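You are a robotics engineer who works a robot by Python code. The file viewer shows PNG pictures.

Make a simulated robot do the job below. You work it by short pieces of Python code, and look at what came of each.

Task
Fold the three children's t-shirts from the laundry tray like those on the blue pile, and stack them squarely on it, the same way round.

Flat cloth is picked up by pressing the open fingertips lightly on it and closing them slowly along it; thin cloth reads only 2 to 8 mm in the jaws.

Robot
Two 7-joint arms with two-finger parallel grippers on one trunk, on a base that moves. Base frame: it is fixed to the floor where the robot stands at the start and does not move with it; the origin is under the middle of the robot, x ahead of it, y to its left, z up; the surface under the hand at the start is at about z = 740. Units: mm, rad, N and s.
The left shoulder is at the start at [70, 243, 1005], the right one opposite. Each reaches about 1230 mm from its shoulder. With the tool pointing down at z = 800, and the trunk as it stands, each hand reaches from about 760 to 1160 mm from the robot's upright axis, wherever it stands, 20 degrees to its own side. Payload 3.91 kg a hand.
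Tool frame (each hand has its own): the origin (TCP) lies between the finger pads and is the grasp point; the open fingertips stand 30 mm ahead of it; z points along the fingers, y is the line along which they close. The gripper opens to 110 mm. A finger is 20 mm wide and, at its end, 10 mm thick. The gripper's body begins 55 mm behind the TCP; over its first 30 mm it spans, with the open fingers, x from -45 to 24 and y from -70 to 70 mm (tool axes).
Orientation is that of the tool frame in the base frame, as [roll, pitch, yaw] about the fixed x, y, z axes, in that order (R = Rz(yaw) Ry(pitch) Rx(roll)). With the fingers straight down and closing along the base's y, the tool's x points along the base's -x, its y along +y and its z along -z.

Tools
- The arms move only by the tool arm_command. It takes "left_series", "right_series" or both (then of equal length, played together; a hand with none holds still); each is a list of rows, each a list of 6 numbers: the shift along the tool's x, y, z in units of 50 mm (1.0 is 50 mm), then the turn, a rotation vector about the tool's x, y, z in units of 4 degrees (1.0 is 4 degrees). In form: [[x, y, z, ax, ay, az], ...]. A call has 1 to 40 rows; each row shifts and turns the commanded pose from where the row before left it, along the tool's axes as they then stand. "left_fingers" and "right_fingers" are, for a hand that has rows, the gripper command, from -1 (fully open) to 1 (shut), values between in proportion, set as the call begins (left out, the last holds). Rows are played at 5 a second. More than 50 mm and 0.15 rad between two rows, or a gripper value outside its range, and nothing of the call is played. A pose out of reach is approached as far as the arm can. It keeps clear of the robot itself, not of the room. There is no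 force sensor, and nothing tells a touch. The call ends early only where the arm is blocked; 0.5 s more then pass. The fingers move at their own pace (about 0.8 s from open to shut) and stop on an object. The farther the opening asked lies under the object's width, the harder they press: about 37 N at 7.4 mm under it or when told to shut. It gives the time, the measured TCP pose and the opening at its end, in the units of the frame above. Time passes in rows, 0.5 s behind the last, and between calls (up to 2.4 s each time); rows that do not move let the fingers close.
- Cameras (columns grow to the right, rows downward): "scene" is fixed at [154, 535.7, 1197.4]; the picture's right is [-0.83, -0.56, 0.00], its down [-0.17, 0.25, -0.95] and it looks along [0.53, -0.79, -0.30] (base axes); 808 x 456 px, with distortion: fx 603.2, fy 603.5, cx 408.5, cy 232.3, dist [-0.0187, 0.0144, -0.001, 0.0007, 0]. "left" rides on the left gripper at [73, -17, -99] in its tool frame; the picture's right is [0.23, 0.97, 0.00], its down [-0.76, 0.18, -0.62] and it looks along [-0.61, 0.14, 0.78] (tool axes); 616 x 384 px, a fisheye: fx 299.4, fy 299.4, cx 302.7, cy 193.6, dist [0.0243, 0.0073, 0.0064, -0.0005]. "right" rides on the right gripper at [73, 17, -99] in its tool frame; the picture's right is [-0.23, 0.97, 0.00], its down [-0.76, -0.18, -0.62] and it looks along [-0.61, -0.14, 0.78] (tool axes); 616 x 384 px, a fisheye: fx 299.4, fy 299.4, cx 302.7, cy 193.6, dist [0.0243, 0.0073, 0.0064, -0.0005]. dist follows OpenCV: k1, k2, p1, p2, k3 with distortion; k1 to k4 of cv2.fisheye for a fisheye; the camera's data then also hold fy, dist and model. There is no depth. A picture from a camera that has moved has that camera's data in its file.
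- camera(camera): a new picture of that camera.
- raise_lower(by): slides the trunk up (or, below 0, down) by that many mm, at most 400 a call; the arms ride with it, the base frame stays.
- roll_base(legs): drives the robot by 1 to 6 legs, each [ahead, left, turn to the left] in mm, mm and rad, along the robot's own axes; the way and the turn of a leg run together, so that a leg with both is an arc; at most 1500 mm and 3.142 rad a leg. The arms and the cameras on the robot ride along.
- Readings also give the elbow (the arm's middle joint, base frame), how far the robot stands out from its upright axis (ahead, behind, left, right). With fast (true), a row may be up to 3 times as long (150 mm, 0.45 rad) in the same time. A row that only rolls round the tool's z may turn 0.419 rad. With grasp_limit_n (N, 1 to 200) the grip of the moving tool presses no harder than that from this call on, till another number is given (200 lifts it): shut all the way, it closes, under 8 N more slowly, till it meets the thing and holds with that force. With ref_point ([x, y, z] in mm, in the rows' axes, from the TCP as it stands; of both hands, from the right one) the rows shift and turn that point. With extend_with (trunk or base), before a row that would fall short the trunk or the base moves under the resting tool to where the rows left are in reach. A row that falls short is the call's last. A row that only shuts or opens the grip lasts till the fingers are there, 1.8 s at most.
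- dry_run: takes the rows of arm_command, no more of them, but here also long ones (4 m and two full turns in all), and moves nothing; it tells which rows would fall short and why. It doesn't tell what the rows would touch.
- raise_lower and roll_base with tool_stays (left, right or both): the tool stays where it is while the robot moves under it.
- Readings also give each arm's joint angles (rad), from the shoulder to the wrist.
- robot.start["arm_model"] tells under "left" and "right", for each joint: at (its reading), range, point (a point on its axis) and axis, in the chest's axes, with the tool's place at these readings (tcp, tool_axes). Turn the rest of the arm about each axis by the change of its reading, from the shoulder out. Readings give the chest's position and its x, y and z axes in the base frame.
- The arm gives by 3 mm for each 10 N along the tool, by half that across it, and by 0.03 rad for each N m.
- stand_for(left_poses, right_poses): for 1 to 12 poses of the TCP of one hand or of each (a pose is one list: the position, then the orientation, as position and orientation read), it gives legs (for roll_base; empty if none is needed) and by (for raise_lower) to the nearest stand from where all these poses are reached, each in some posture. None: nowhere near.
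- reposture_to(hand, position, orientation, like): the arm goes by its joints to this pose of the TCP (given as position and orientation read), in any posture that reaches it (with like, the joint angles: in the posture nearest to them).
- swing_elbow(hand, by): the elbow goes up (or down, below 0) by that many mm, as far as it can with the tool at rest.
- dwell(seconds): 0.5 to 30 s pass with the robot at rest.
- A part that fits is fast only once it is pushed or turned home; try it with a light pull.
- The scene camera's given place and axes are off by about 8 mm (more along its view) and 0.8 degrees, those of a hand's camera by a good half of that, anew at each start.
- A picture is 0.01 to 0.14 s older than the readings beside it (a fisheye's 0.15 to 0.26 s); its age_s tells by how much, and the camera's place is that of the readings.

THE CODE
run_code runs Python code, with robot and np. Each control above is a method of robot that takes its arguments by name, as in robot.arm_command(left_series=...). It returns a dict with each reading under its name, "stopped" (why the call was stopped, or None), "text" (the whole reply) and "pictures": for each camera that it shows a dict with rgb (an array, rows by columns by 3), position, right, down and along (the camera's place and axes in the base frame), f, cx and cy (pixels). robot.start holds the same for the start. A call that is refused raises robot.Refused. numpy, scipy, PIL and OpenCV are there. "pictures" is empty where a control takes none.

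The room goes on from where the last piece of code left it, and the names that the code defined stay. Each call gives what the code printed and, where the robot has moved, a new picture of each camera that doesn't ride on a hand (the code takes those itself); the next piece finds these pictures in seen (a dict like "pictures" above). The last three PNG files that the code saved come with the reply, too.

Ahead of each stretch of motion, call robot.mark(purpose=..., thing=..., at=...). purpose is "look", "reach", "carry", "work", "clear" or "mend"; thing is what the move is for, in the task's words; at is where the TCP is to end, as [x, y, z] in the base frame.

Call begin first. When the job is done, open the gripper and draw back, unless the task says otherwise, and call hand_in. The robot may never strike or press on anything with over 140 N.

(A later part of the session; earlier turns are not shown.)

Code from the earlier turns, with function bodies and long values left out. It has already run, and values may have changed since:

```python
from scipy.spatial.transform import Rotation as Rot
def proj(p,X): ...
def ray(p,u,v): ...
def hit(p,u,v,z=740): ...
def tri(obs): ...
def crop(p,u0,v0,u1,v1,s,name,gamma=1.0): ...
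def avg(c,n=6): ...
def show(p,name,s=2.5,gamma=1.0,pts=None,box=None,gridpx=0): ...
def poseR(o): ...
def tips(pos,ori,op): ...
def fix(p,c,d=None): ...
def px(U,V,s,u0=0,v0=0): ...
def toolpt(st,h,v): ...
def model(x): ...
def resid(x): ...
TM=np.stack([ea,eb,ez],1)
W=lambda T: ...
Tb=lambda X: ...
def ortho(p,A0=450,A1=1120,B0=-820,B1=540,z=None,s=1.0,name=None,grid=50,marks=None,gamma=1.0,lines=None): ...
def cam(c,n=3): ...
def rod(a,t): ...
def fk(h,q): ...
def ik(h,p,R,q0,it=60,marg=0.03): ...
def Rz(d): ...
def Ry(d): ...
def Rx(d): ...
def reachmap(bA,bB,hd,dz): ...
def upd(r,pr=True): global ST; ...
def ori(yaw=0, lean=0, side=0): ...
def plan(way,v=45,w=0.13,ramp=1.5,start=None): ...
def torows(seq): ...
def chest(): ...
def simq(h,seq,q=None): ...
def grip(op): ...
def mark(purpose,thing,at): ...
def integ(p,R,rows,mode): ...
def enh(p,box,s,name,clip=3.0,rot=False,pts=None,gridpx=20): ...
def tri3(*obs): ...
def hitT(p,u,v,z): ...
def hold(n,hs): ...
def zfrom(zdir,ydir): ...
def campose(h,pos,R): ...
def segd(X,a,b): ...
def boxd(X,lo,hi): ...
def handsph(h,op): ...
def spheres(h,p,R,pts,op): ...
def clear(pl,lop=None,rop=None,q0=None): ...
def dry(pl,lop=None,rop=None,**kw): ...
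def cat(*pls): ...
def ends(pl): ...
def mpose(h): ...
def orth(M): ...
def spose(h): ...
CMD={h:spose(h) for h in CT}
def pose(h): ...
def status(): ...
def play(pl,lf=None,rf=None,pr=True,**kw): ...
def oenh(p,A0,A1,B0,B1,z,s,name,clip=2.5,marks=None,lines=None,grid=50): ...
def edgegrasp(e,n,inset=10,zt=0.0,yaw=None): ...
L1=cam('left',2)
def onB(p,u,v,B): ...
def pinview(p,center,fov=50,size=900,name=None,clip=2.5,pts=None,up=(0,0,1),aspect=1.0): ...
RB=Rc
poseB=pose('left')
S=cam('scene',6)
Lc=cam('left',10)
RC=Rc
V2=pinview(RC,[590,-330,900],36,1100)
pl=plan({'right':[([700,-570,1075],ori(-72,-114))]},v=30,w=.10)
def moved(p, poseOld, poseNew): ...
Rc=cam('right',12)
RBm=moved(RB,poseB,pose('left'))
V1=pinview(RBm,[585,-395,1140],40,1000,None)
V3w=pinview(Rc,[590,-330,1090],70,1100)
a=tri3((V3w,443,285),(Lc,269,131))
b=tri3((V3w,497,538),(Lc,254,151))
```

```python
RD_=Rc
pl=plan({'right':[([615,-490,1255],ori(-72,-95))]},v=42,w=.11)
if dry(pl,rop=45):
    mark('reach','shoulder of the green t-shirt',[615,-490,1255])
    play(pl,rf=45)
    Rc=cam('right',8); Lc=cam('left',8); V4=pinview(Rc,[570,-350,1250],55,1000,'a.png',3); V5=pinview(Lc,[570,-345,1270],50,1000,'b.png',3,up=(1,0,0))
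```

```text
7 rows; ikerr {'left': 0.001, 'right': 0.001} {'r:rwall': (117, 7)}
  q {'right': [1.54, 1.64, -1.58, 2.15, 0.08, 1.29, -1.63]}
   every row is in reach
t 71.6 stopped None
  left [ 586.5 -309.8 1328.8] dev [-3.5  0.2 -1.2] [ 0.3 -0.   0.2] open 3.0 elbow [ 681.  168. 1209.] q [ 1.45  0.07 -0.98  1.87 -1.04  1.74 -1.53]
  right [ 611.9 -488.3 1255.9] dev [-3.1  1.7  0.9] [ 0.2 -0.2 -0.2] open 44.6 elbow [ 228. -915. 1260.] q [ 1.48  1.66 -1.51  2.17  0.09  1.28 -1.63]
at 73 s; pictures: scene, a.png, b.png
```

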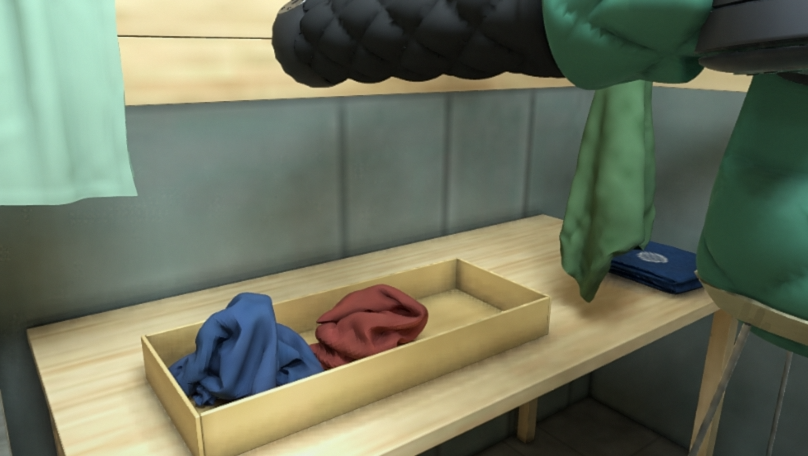

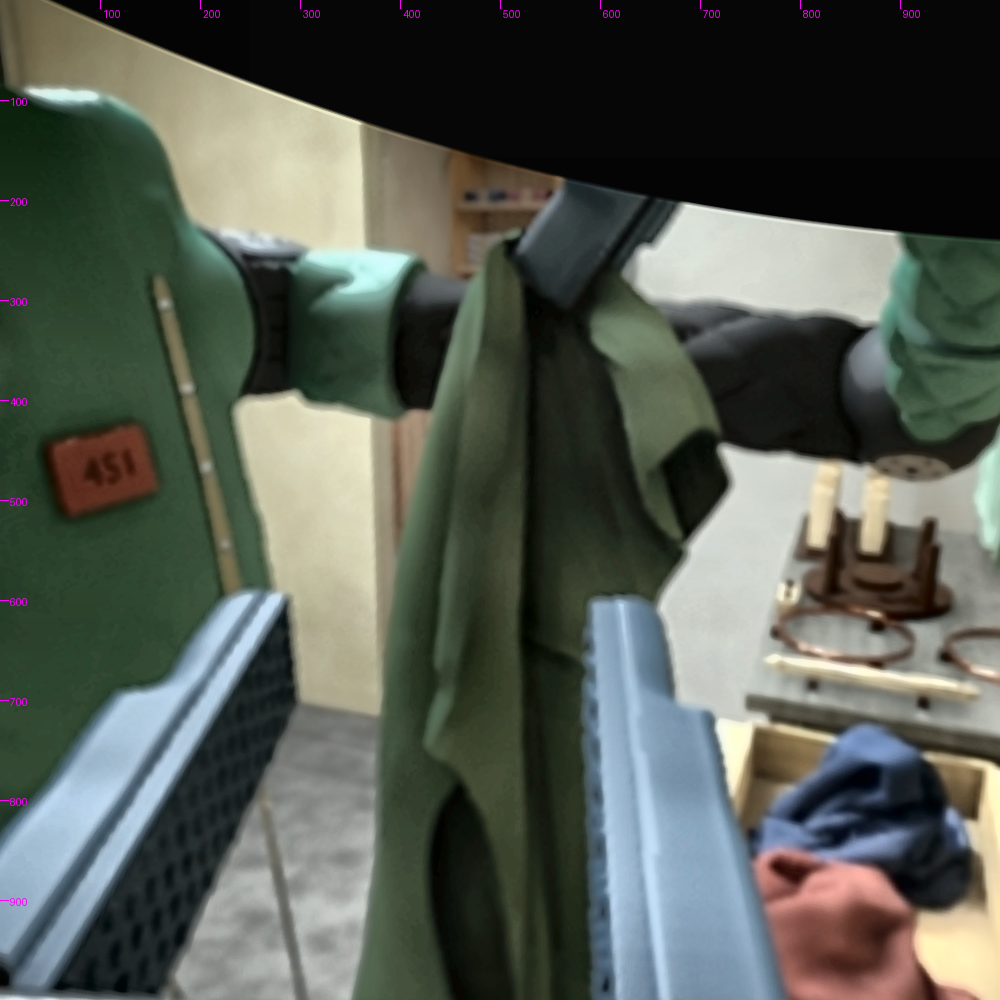

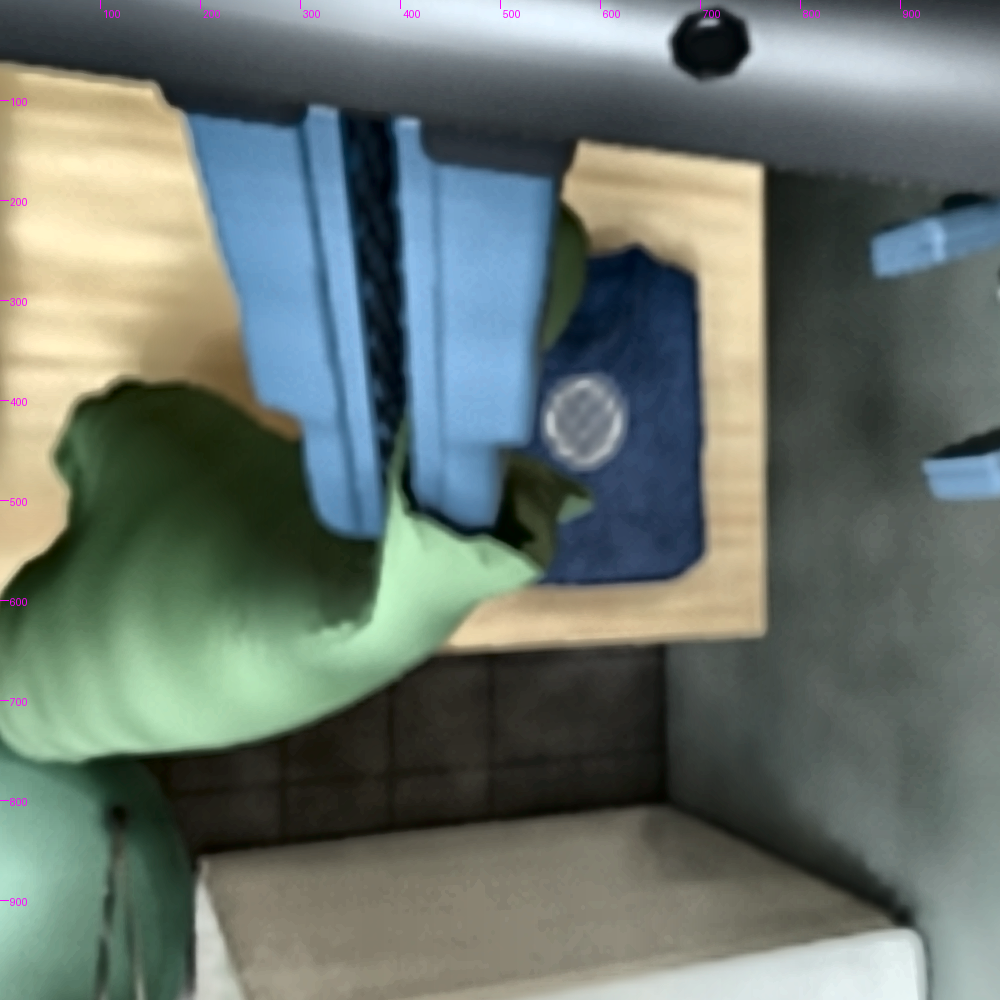

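```python
def epi(pa,uv,pb,poly):
    # best match of pixel uv in pa along polyline poly in pb
    poly=np.array(poly,float); best=None
    for a,b in zip(poly[:-1],poly[1:]):
        for t in np.linspace(0,1,25):
            X,e=tri([(pa,*uv),(pb,*(a+(b-a)*t))])
            if best is None or e[0]<best[1]: best=(Tb(X).round(1),round(e[0],1),(a+(b-a)*t).round())
    return best
seamL=[(398,450),(410,510),(450,530),(490,538),(540,572)]
print('collar',tri3((V4,428,745),(V5,540,572)),tri3((V4,428,745),(V3w,443,285)))
for uv in [(522,300),(526,400),(522,500),(520,620),(478,330),(455,430),(440,560)]:
    print(uv,epi(V4,uv,V5,seamL))
V3b=pinview(RD_,[570,-350,1250],35,1000,'a.png',3)
print('sleeve',tri3((V4,680,540),(V3w,603,233)),tri3((V4,715,432),(V3w,570,185)))
V4z=pinview(Rc,[570,-350,1265],30,1000,'b.png',4)
```

```text
collar (array([ 558. , -385.4, 1193.5]), array([6., 6.])) (array([ 571.8, -398.1, 1202.1]), array([0.9, 0.9]))
(522, 300) (array([ 565.9, -322.3, 1301.2]), 0.0, array([437., 523.]))
(526, 400) (array([ 568.9, -326.7, 1273.4]), 0.0, array([409., 505.]))
(522, 500) (array([ 571.1, -335. , 1246.1]), 0.1, array([407., 495.]))
(520, 620) (array([ 574.2, -344.6, 1213.6]), 0.0, array([405., 485.]))
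(478, 330) (array([ 559.6, -339.6, 1294. ]), 0.0, array([525., 562.]))
(455, 430) (array([ 557.9, -351.7, 1268.5]), 0.1, array([530., 565.]))
(440, 560) (array([ 558.3, -363.3, 1235.5]), 0.0, array([517., 556.]))
sleeve (array([ 616.8, -330.7, 1238.6]), array([1.2, 1.2])) (array([ 613.8, -335. , 1265.1]), array([10.9, 10.9]))
at 73 s; pictures: a.png, b.png
```

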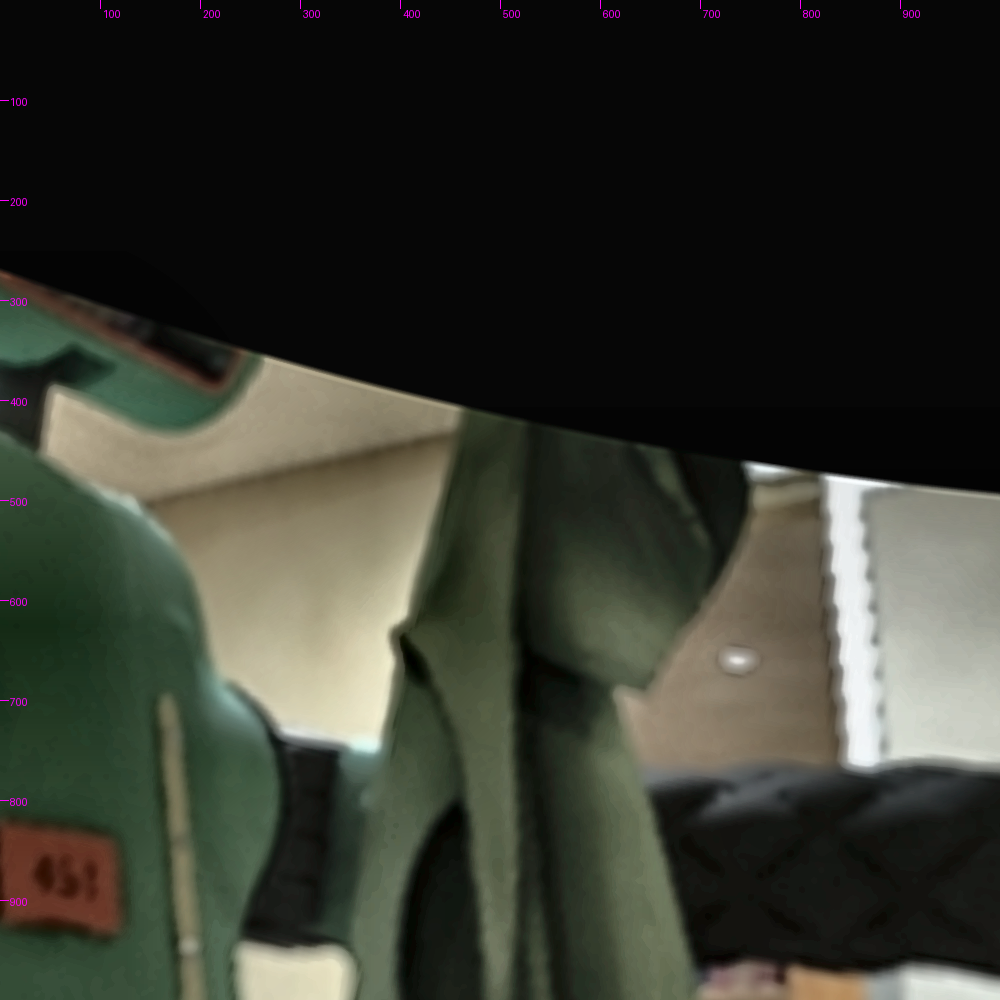

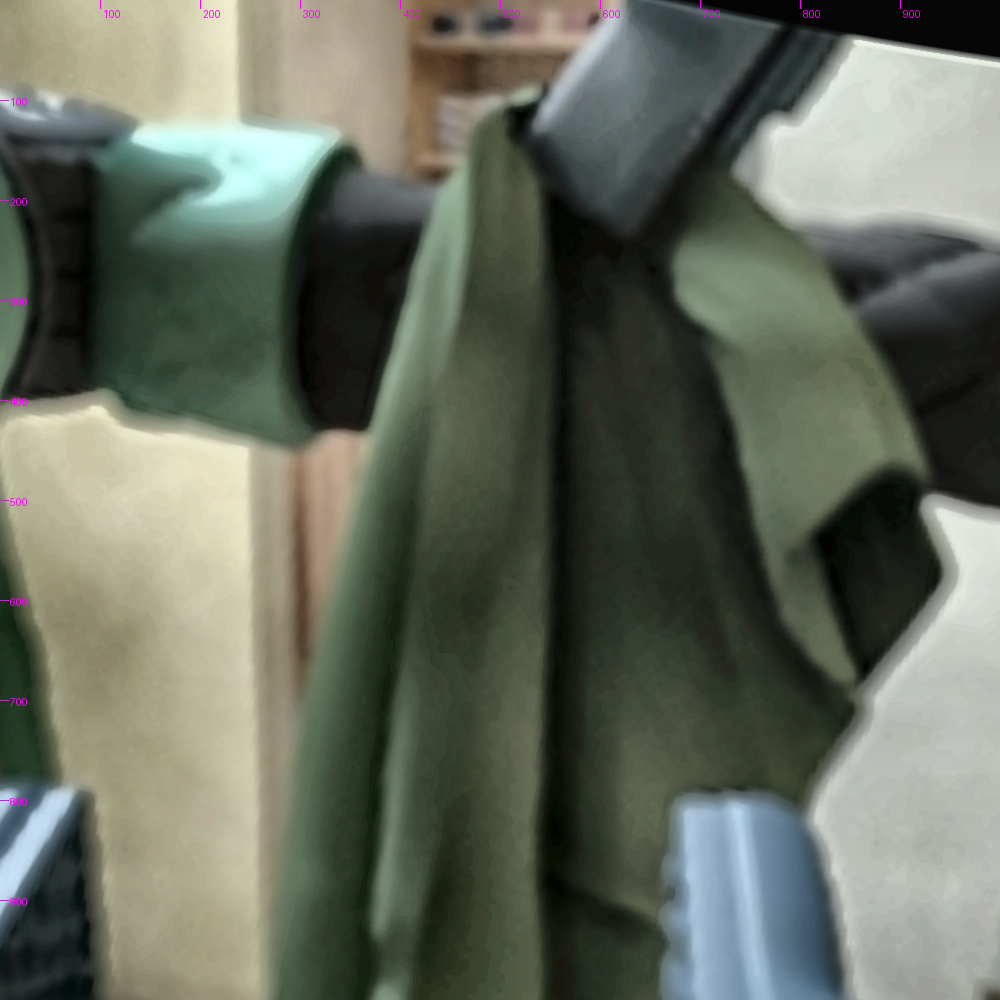

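```python
Rg=ori(-82,-80); g=np.array([563.5,-360,1268.])
pl=plan({'right':[(g-45*Rg[:,2],Rg),(g,Rg)]},v=[35,20])
if dry(pl,rop=38):
    mark('reach','shoulder of the green t-shirt',g)
    play(pl,rf=38)
    Rc=cam('right',2); Lc=cam('left',2); show(Rc,'a.png',2,gamma=.7); show(Lc,'b.png',2,gamma=.7)
```

```text
7 rows; ikerr {'left': 0.0, 'right': 0.0} {'r:rwall': (115, 3), 'arms': (30, 7)}
  q {'right': [1.52, 1.6, -1.4, 2.42, -0.23, 0.83, -1.3]}
   every row is in reach
t 74.3 stopped None
  left [ 586.5 -309.8 1329.4] dev [-3.5  0.2 -0.6] [0.3 0.1 0.3] open 3.0 elbow [ 678.  163. 1214.] q [ 1.45  0.07 -0.98  1.87 -1.03  1.74 -1.53]
  right [ 559.8 -360.8 1269.2] dev [-3.7 -0.8  1.2] [ 0.1 -0.1 -0. ] open 37.7 elbow [ 247. -912. 1261.] q [ 1.52  1.63 -1.38  2.45 -0.22  0.83 -1.29]
at 75 s; pictures: scene, a.png, b.png
```

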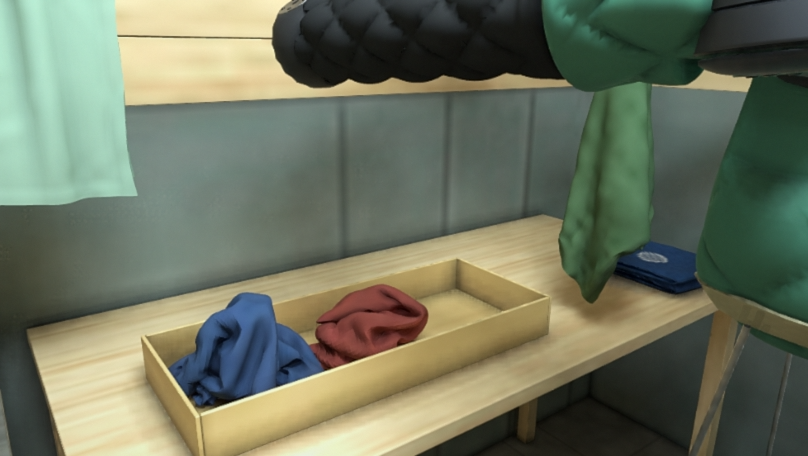

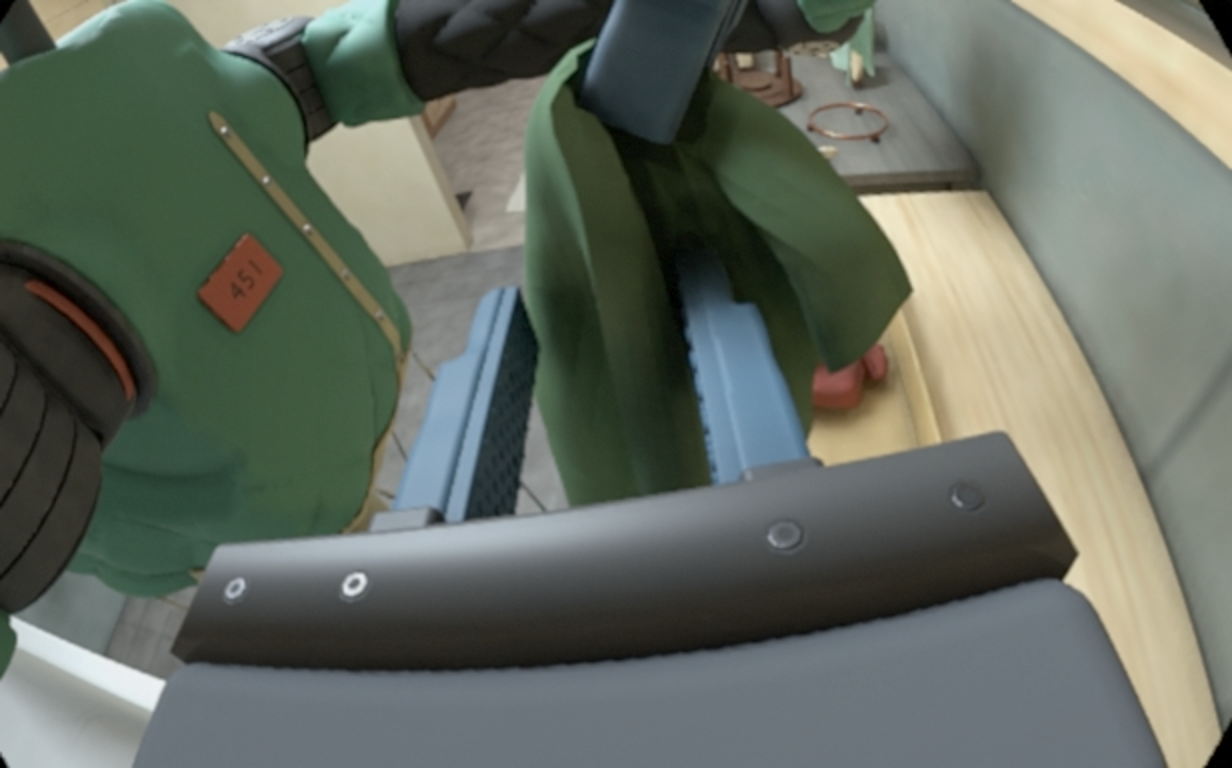

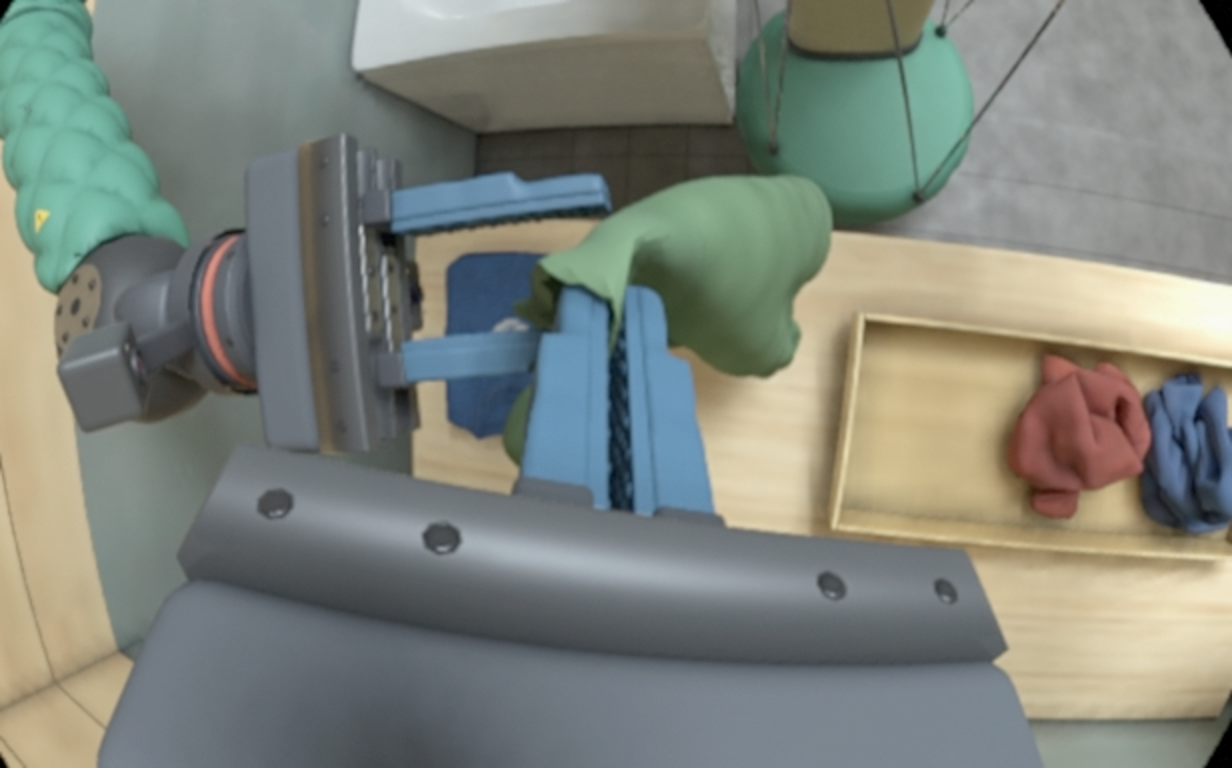

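```python
def sync(k=0.8,hs=('left','right')):
    for h in hs:
        a,b=spose(h),mpose(h); m=(a[0]+b[0])/2
        CMD[h]=(CMD[h][0]+k*(m-CMD[h][0]),orth(CMD[h][1]*(1-k/2)+k/4*(a[1]+b[1])))
def tilt(ang,dA,dB):
    d=np.array([dA,dB,0.]); d/=np.linalg.norm(d); return Rot.from_rotvec(np.radians(ang)*np.cross([0,0,-1.],d)).as_matrix()
play(hold(1,['right']),rf=0); sync()
pL,RL=pose('left'); pR,RR=pose('right')
pl=plan({'left':[(pL-6*RL[:,2],RL),(pL-55*RL[:,2]+[-10,20,0],RL),([570,-150,1330],tilt(42,-.3,-1)@ori(20)),([560,-90,1210],tilt(52,.1,-1)@ori(75)),([580,-100,1090],ori(125,-62))],
         'right':[(pR,RR),(pR+[2,-5,0],RR),([600,-385,1275],tilt(58,.25,1)@ori(-130)),([635,-385,1282],tilt(40,.4,1)@ori(-195)),([655,-380,1285],tilt(30,.4,1)@ori(-262))]},v=[5,35,45,45,45],w=.145)
dry(pl,lop=40)
```

```text
t 76.1 stopped None
  left [ 585.4 -310.8 1328.6] dev [-4.6 -0.8 -1.4] [0.4 0.1 0.1] open 3.0 elbow [ 678.  163. 1214.] q [ 1.45  0.07 -0.98  1.87 -1.03  1.74 -1.53]
  right [ 559.7 -361.  1268.9] dev [-3.8 -1.   0.9] [ 0.1 -0.1 -0.1] open 3.8 elbow [ 247. -912. 1261.] q [ 1.52  1.63 -1.38  2.45 -0.22  0.83 -1.29]
26 rows; ikerr {'left': 0.12, 'right': 0.001} {'l:rail': (10, 3), 'l:towel': (59, 8), 'r:rail': (105, 26), 'r:rwall': (118, 6), 'arms': (38, 1)}
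  q {'left': [1.36, 0.89, -1.57, 2.51, -2.51, 0.7, 0.89], 'right': [1.67, 1.34, -1.2, 2.33, -1.2, 1.37, 2.57]}
   left hand would fall short: row 19, 20, 21, 22, 23, 24, 25 (row 19: joint 4 at its end (1 is at the shoulder); short by 7.0 mm and 0.052 rad; the last pose is in reach with the trunk moved by 150.0 mm; with extend_with the robot looks for a place from which the rows are in reach)
at 77 s; pictures: scene
```

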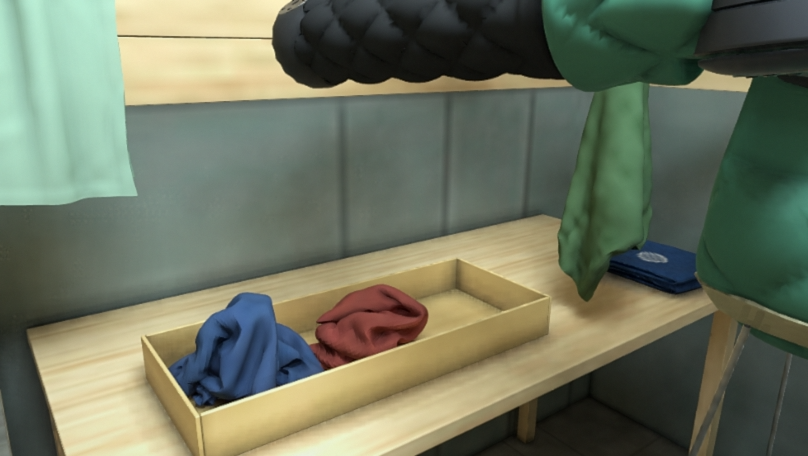

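```python
pl=plan({'left':[(pL+[-1,1,5],RL),(pL+[-15,35,40],tilt(35,-.6,-.6)@ori(-8)),([570,-170,1320],tilt(42,-.2,-1)@ori(25)),([605,-130,1200],tilt(50,.05,-1)@ori(70)),([645,-125,1060],ori(103,-58))],
         'right':[(pR,RR),(pR+[2,-5,0],RR),([600,-385,1275],tilt(58,.25,1)@ori(-130)),([635,-385,1282],tilt(40,.4,1)@ori(-195)),([655,-385,1285],tilt(30,.4,1)@ori(-262))]},v=[4,35,45,45,45],w=.145)
ok=dry(pl,lop=40)
print(pose('left')[1])
```

```text
27 rows; ikerr {'left': 0.001, 'right': 0.001} {'l:rail': (15, 2), 'l:towel': (60, 8), 'r:rail': (107, 27), 'r:rwall': (118, 7), 'arms': (38, 1)}
  q {'left': [0.84, 0.73, -0.99, 2.33, -1.87, 0.94, -0.07], 'right': [1.67, 1.35, -1.2, 2.33, -1.19, 1.37, 2.56]}
   every row is in reach
[[-0.855  0.147 -0.497]
 [ 0.321  0.903 -0.285]
 [ 0.407 -0.403 -0.819]]
at 79 s; pictures: scene
```

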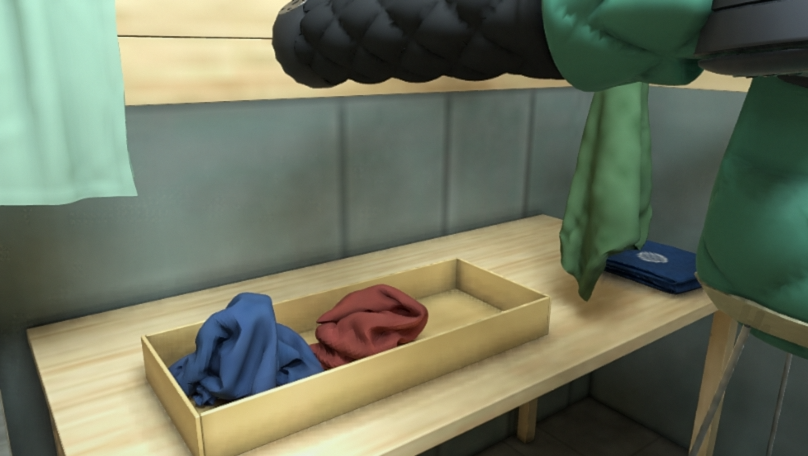

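```python
mark('reach','other shoulder of the green t-shirt',[645,-125,1060])
play(pl,lf=40)
```

```text
t 85.0 stopped None
  left [ 644.9 -124.3 1061.7] dev [-0.1  0.7  1.7] [ 0.1 -0.3  0.1] open 40.2 elbow [442. 476. 985.] q [ 0.83  0.72 -0.97  2.35 -1.89  0.96 -0.06]
  right [ 653.  -384.2 1285.8] dev [-2.   0.8  0.8] [ 0.1 -0.1  0.2] open 3.0 elbow [ 382. -881. 1280.] q [ 1.63  1.36 -1.14  2.34 -1.19  1.37  2.57]
at 85 s; pictures: scene
```

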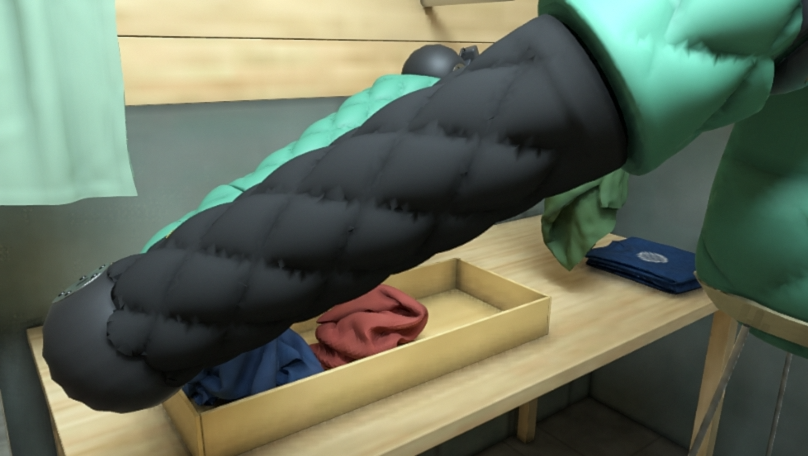

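```python
Lc=cam('left',6); Rc=cam('right',4); S=cam('scene',6)
V1=pinview(Lc,[655,-370,950],70,1000,'a.png',3); show(Rc,'b.png',2,gamma=.7); enh(S,(500,60,720,320),4,'c.png',3)
```

```text
at 86 s; pictures: a.png, b.png, c.png
```

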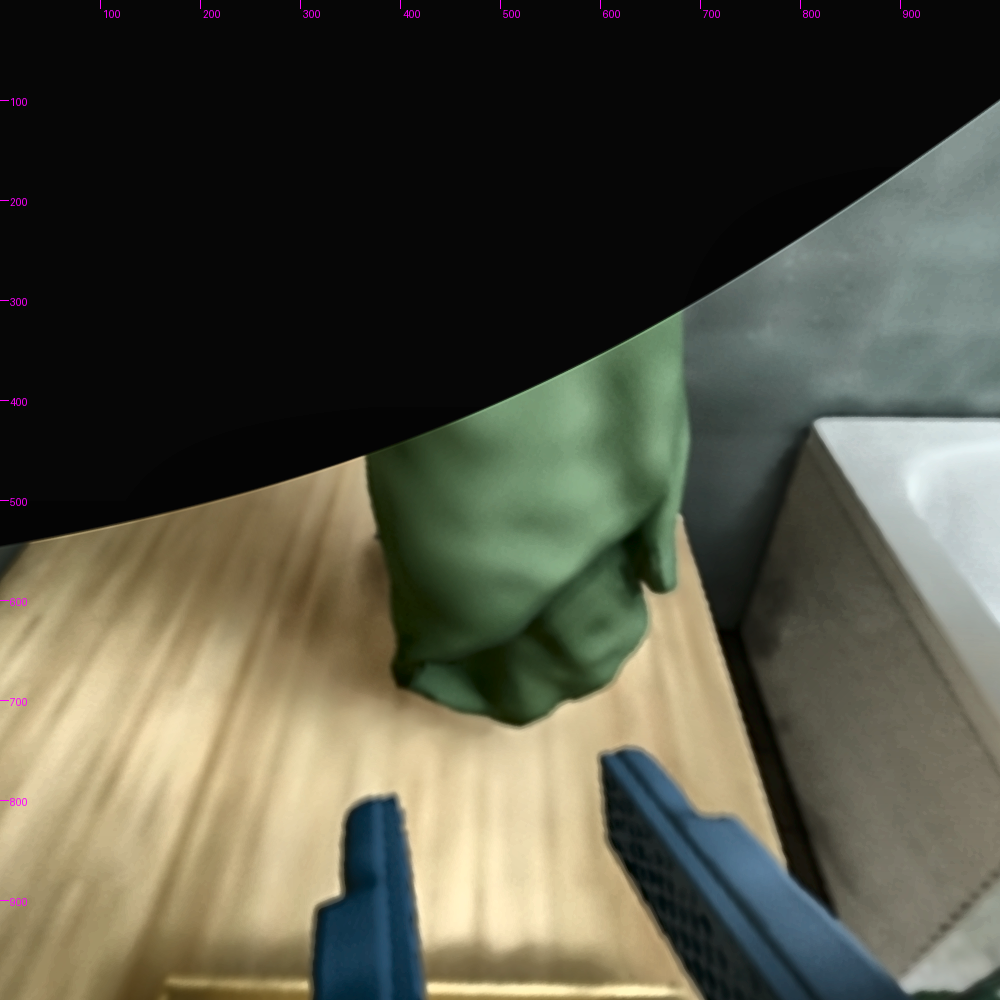

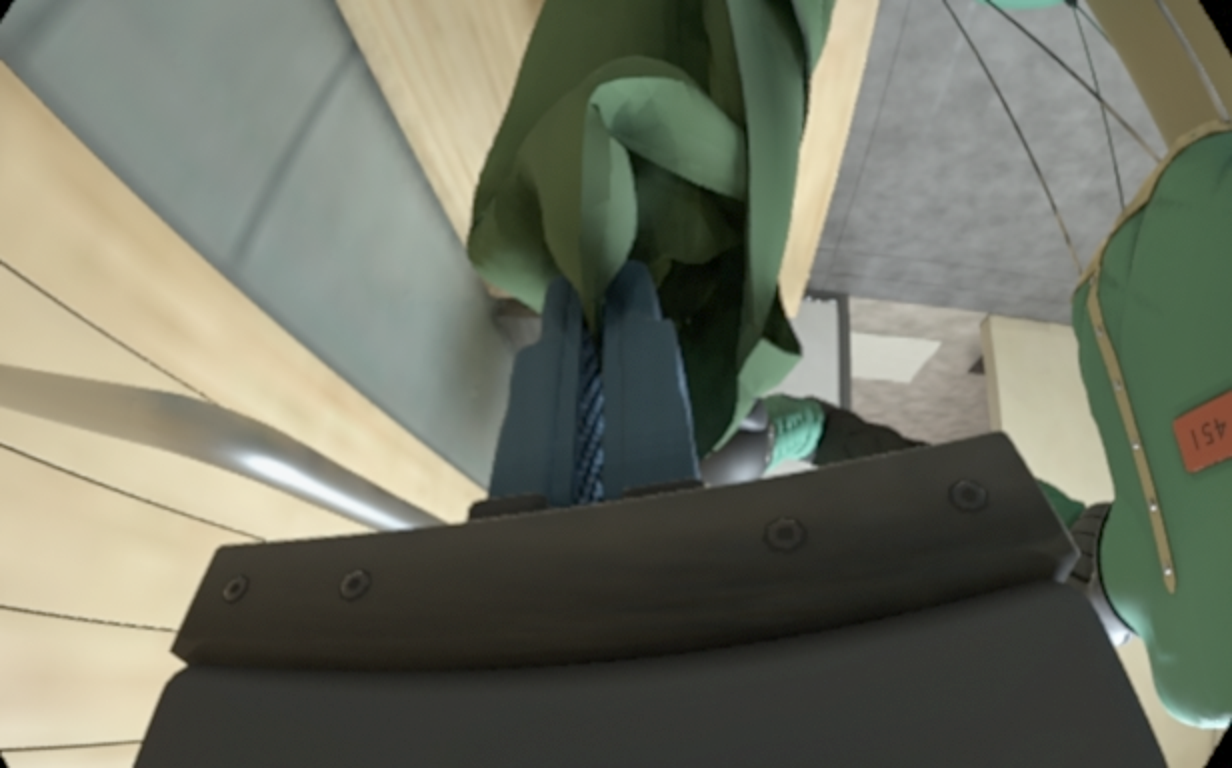

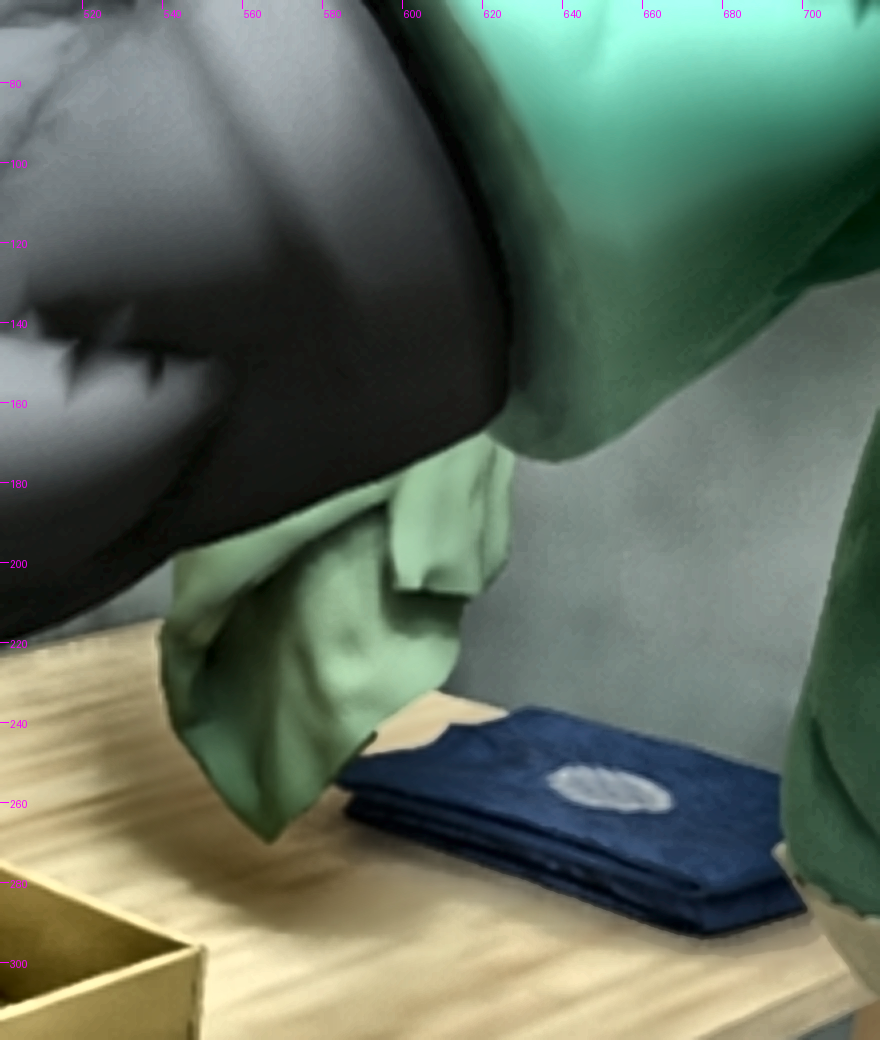

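```python
LA=Lc; V1=pinview(LA,[655,-370,950],70,1000); print(tri3((V1,660,590),(S,600,206)),tri3((V1,520,725),(S,567,270)))
pl=plan({'left':[([585,-185,1050],ori(110,-90))]},v=35,w=.12)
if dry(pl):
    mark('reach','other shoulder of the green t-shirt',[585,-185,1050])
    play(pl)
    Lc=cam('left',8); V2=pinview(Lc,[620,-370,1000],65,1100,'a.png',3)
```

```text
(array([ 578.3, -313.9,  942.8]), array([1.4, 1.4])) (array([ 643.1, -331. ,  803.5]), array([1.9, 1.9]))
7 rows; ikerr {'left': 0.0, 'right': 0.001} {'l:bodyZ': (30, 7)}
  q {'left': [0.43, 0.61, -0.91, 2.41, -2.28, 0.47, -0.04]}
   every row is in reach
t 87.7 stopped None
  left [ 586.7 -181.4 1051.2] dev [1.7 3.6 1.2] [-0.1 -0.1  0.2] open 40.2 elbow [328. 413. 848.] q [ 0.42  0.61 -0.9   2.42 -2.28  0.47 -0.05]
  right [ 653.2 -384.4 1286.1] dev [-1.8  0.6  1.1] [ 0.2 -0.2  0.2] open 3.0 elbow [ 380. -879. 1282.] q [ 1.64  1.36 -1.16  2.34 -1.19  1.37  2.56]
at 88 s; pictures: scene, a.png
```

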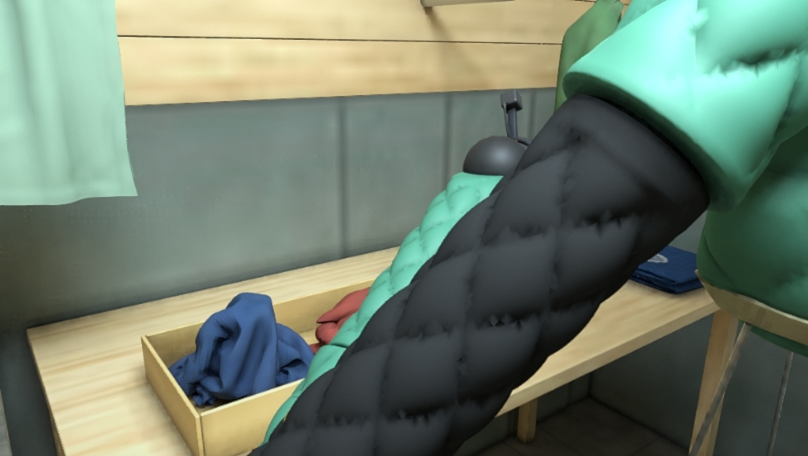

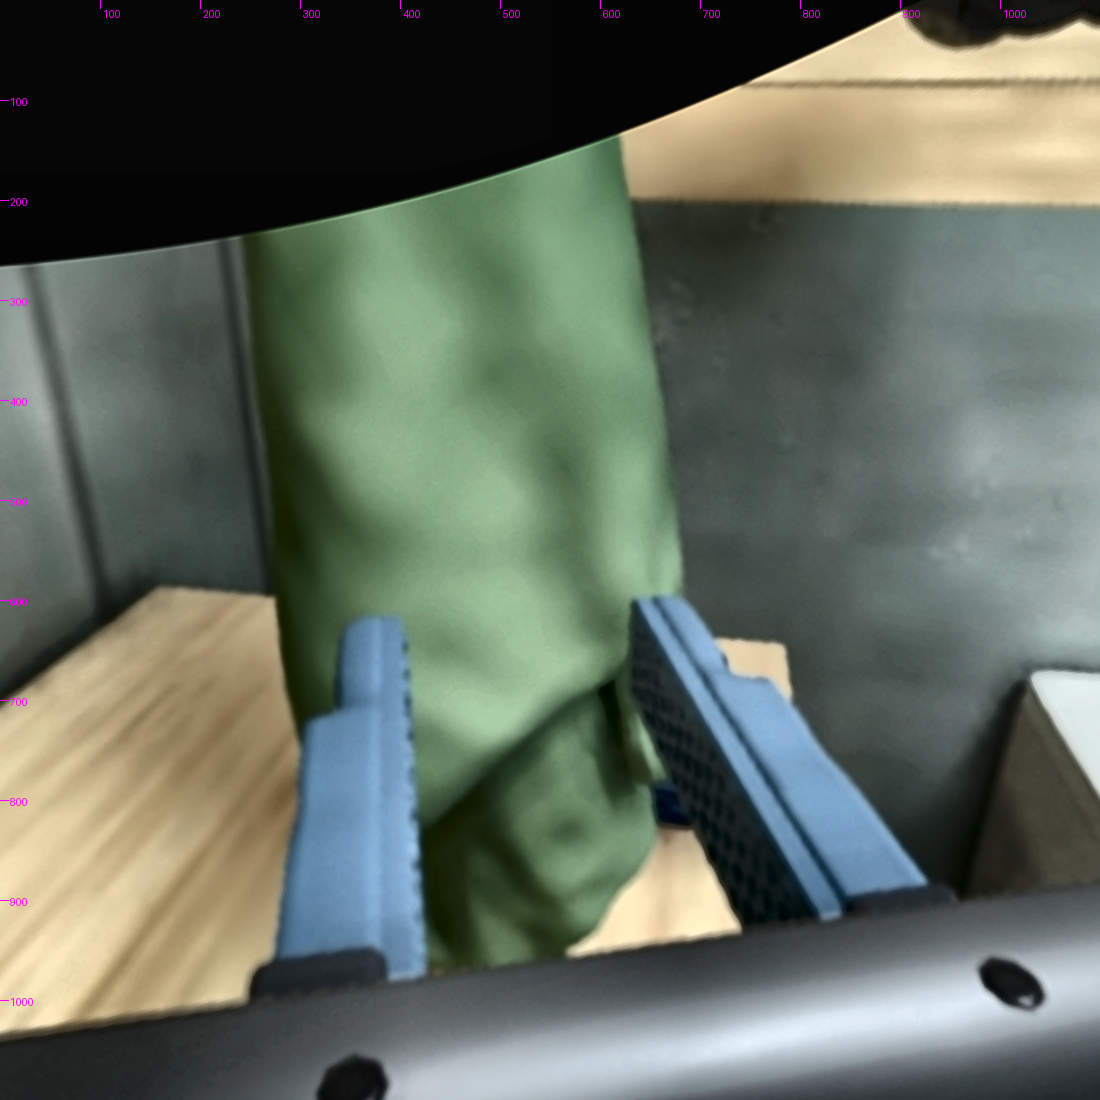

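```python
pl=plan({'left':[([610,-165,1065],ori(100,-84)),([640,-155,1080],ori(90,-78)),([660,-150,1090],ori(85,-75))],
         'right':[([655,-390,1285],tilt(24,.4,1)@ori(-200)),([655,-395,1283],tilt(20,.4,1)@ori(-135)),([655,-400,1280],tilt(18,.4,1)@ori(-70))]},v=40,w=.145)
if dry(pl):
    mark('reach','other shoulder of the green t-shirt',[660,-150,1090])
    play(pl)
```

```text
25 rows; ikerr {'left': 0.001, 'right': 0.001} {'l:rail': (111, 25), 'l:bodyZ': (39, 1), 'r:rail': (100, 24)}
  q {'left': [0.88, 0.71, -1.04, 2.18, -1.25, 0.74, -0.71], 'right': [1.52, 1.28, -1.03, 2.3, -1.23, 1.63, -0.74]}
   every row is in reach
t 93.1 stopped None
  left [ 660.4 -148.9 1090.4] dev [0.4 1.1 0.4] [-0.3  0.1  0.3] open 40.2 elbow [ 463.  466. 1001.] q [ 0.9   0.71 -1.03  2.2  -1.26  0.73 -0.68]
  right [ 655.5 -398.3 1281.6] dev [0.5 1.7 1.6] [-0.2  0.   0.3] open 3.3 elbow [ 419. -864. 1269.] q [ 1.57  1.28 -1.05  2.31 -1.21  1.63 -0.74]
at 93 s; pictures: scene
```

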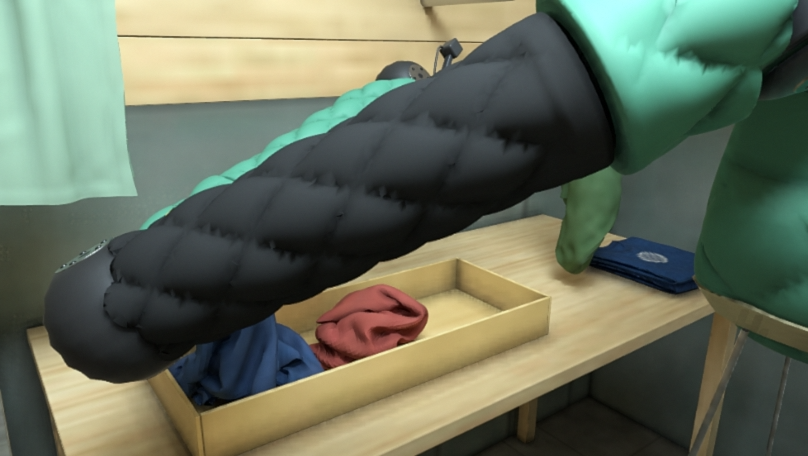

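```python
Lc=cam('left',8); Rc=cam('right',4); S=cam('scene',6)
V1=pinview(Lc,[655,-380,950],60,1000,'a.png',3); show(Rc,'b.png',2,gamma=.7); enh(S,(500,60,720,320),4,'c.png',3)
```

```text
at 95 s; pictures: a.png, b.png, c.png
```

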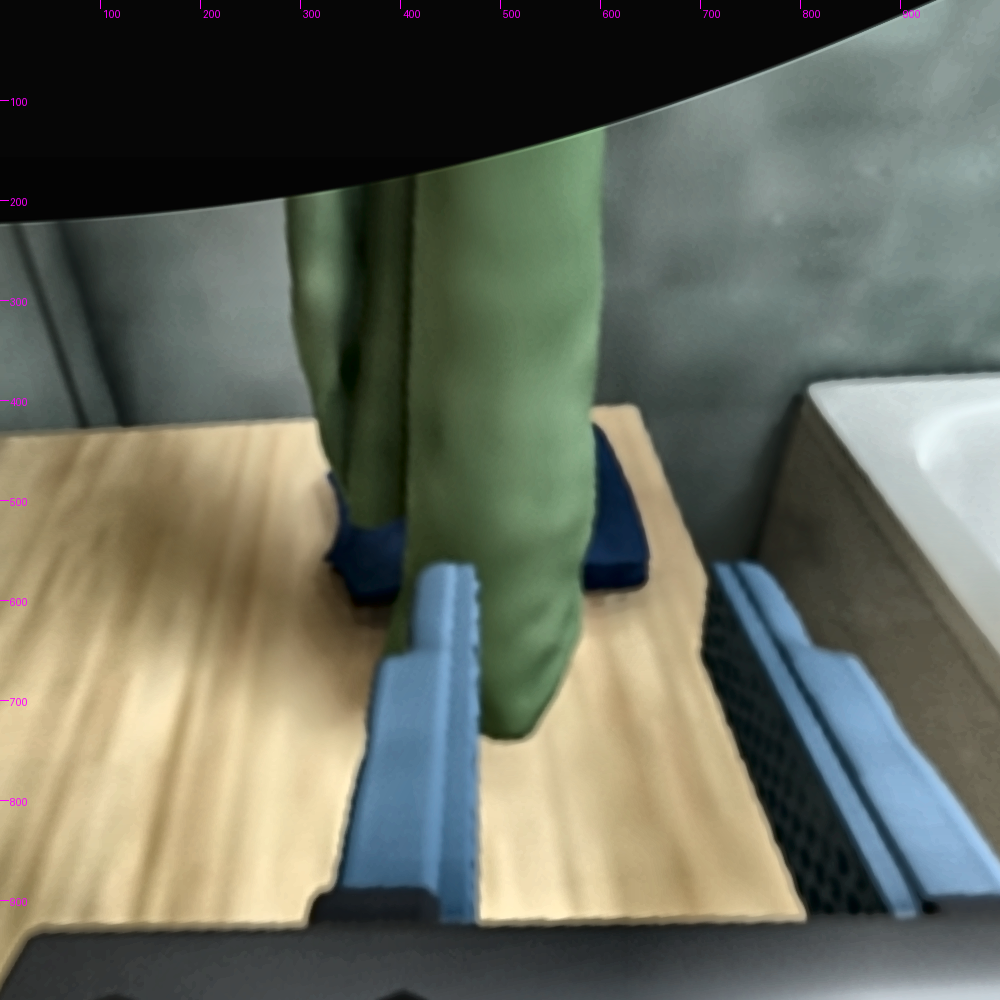

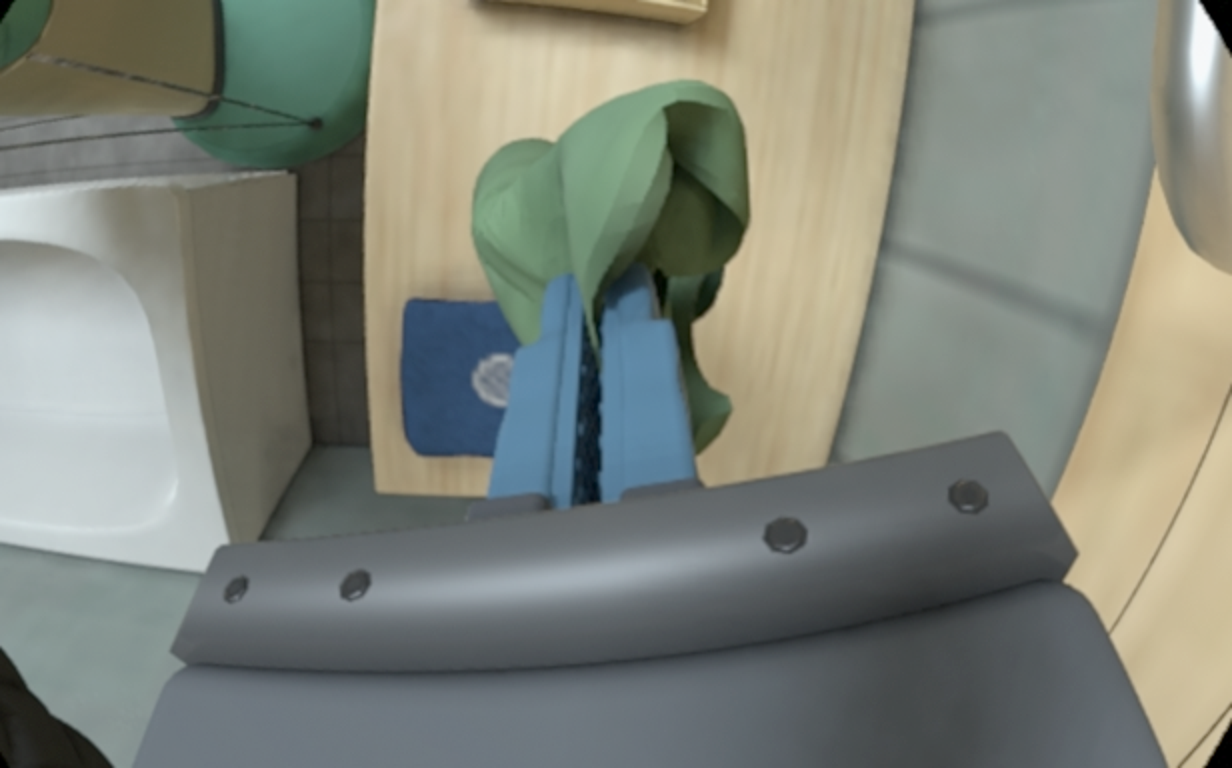

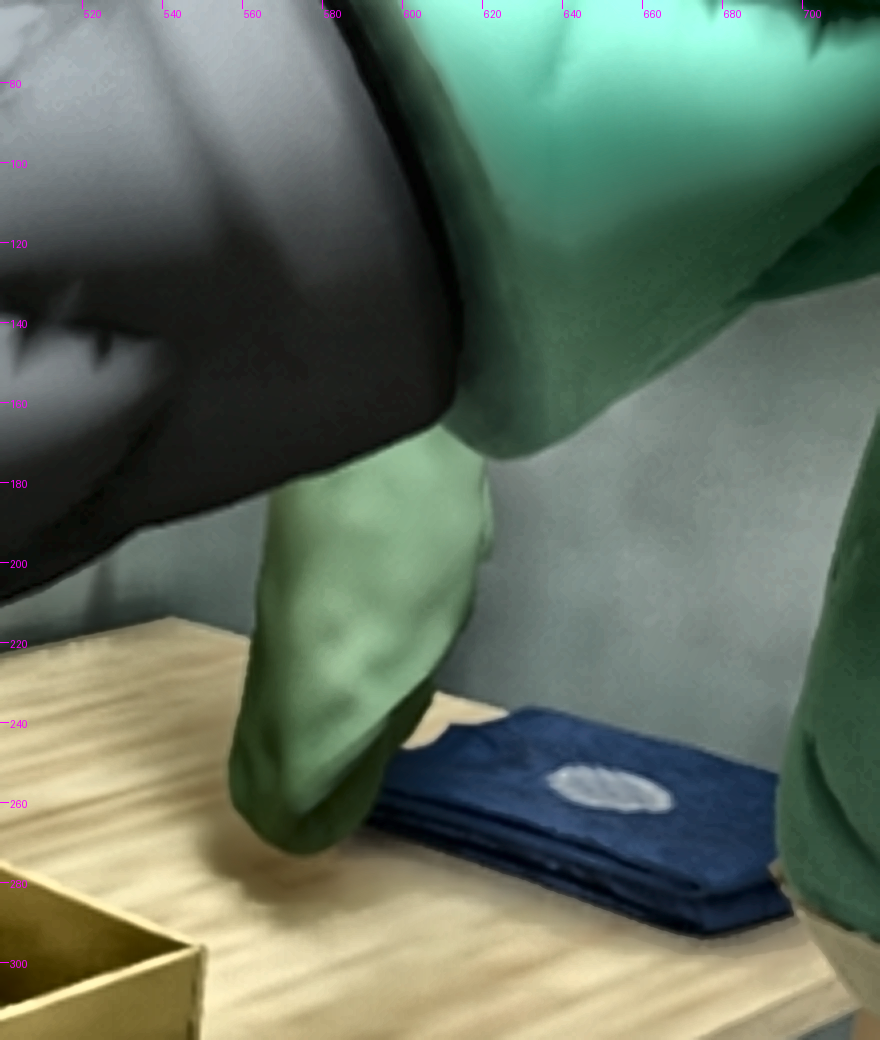

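```python
LB=Lc; poseB=pose('right'); RBb=Rc
pl=plan({'left':[([720,-175,1065],ori(75,-78))],
         'right':[([650,-400,1280],tilt(15,.2,1)@ori(-8))]},v=30,w=.13)
if dry(pl):
    mark('reach','other shoulder of the green t-shirt',[720,-175,1065])
    play(pl)
```

```text
10 rows; ikerr {'left': 0.001, 'right': 0.001} {'l:rail': (95, 8), 'r:rail': (92, 6)}
  q {'left': [0.87, 0.55, -1.0, 1.94, -1.05, 0.95, -0.98], 'right': [1.51, 1.25, -1.01, 2.28, -1.18, 1.71, -1.8]}
   every row is in reach
t 97.7 stopped None
  left [ 720.6 -173.9 1067.7] dev [0.6 1.1 2.7] [-0.1  0.1  0.1] open 40.2 elbow [490. 407. 967.] q [ 0.87  0.56 -1.    1.97 -1.05  0.94 -0.97]
  right [ 650.1 -397.1 1280.2] dev [0.1 2.9 0.2] [-0.3 -0.3 -0. ] open 3.3 elbow [ 438. -858. 1264.] q [ 1.52  1.25 -0.99  2.3  -1.18  1.71 -1.78]
at 98 s; pictures: scene
```

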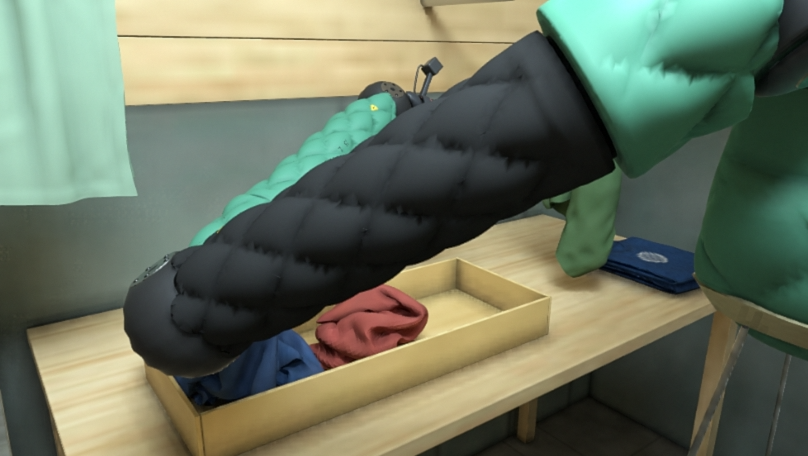

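```python
Lc=cam('left',8); Rc=cam('right',4); S=cam('scene',6)
V2=pinview(Lc,[690,-385,970],55,1000,'a.png',3); show(Rc,'b.png',2,gamma=.7); enh(S,(500,60,720,320),4,'c.png',3)
```

```text
at 99 s; pictures: a.png, b.png, c.png
```

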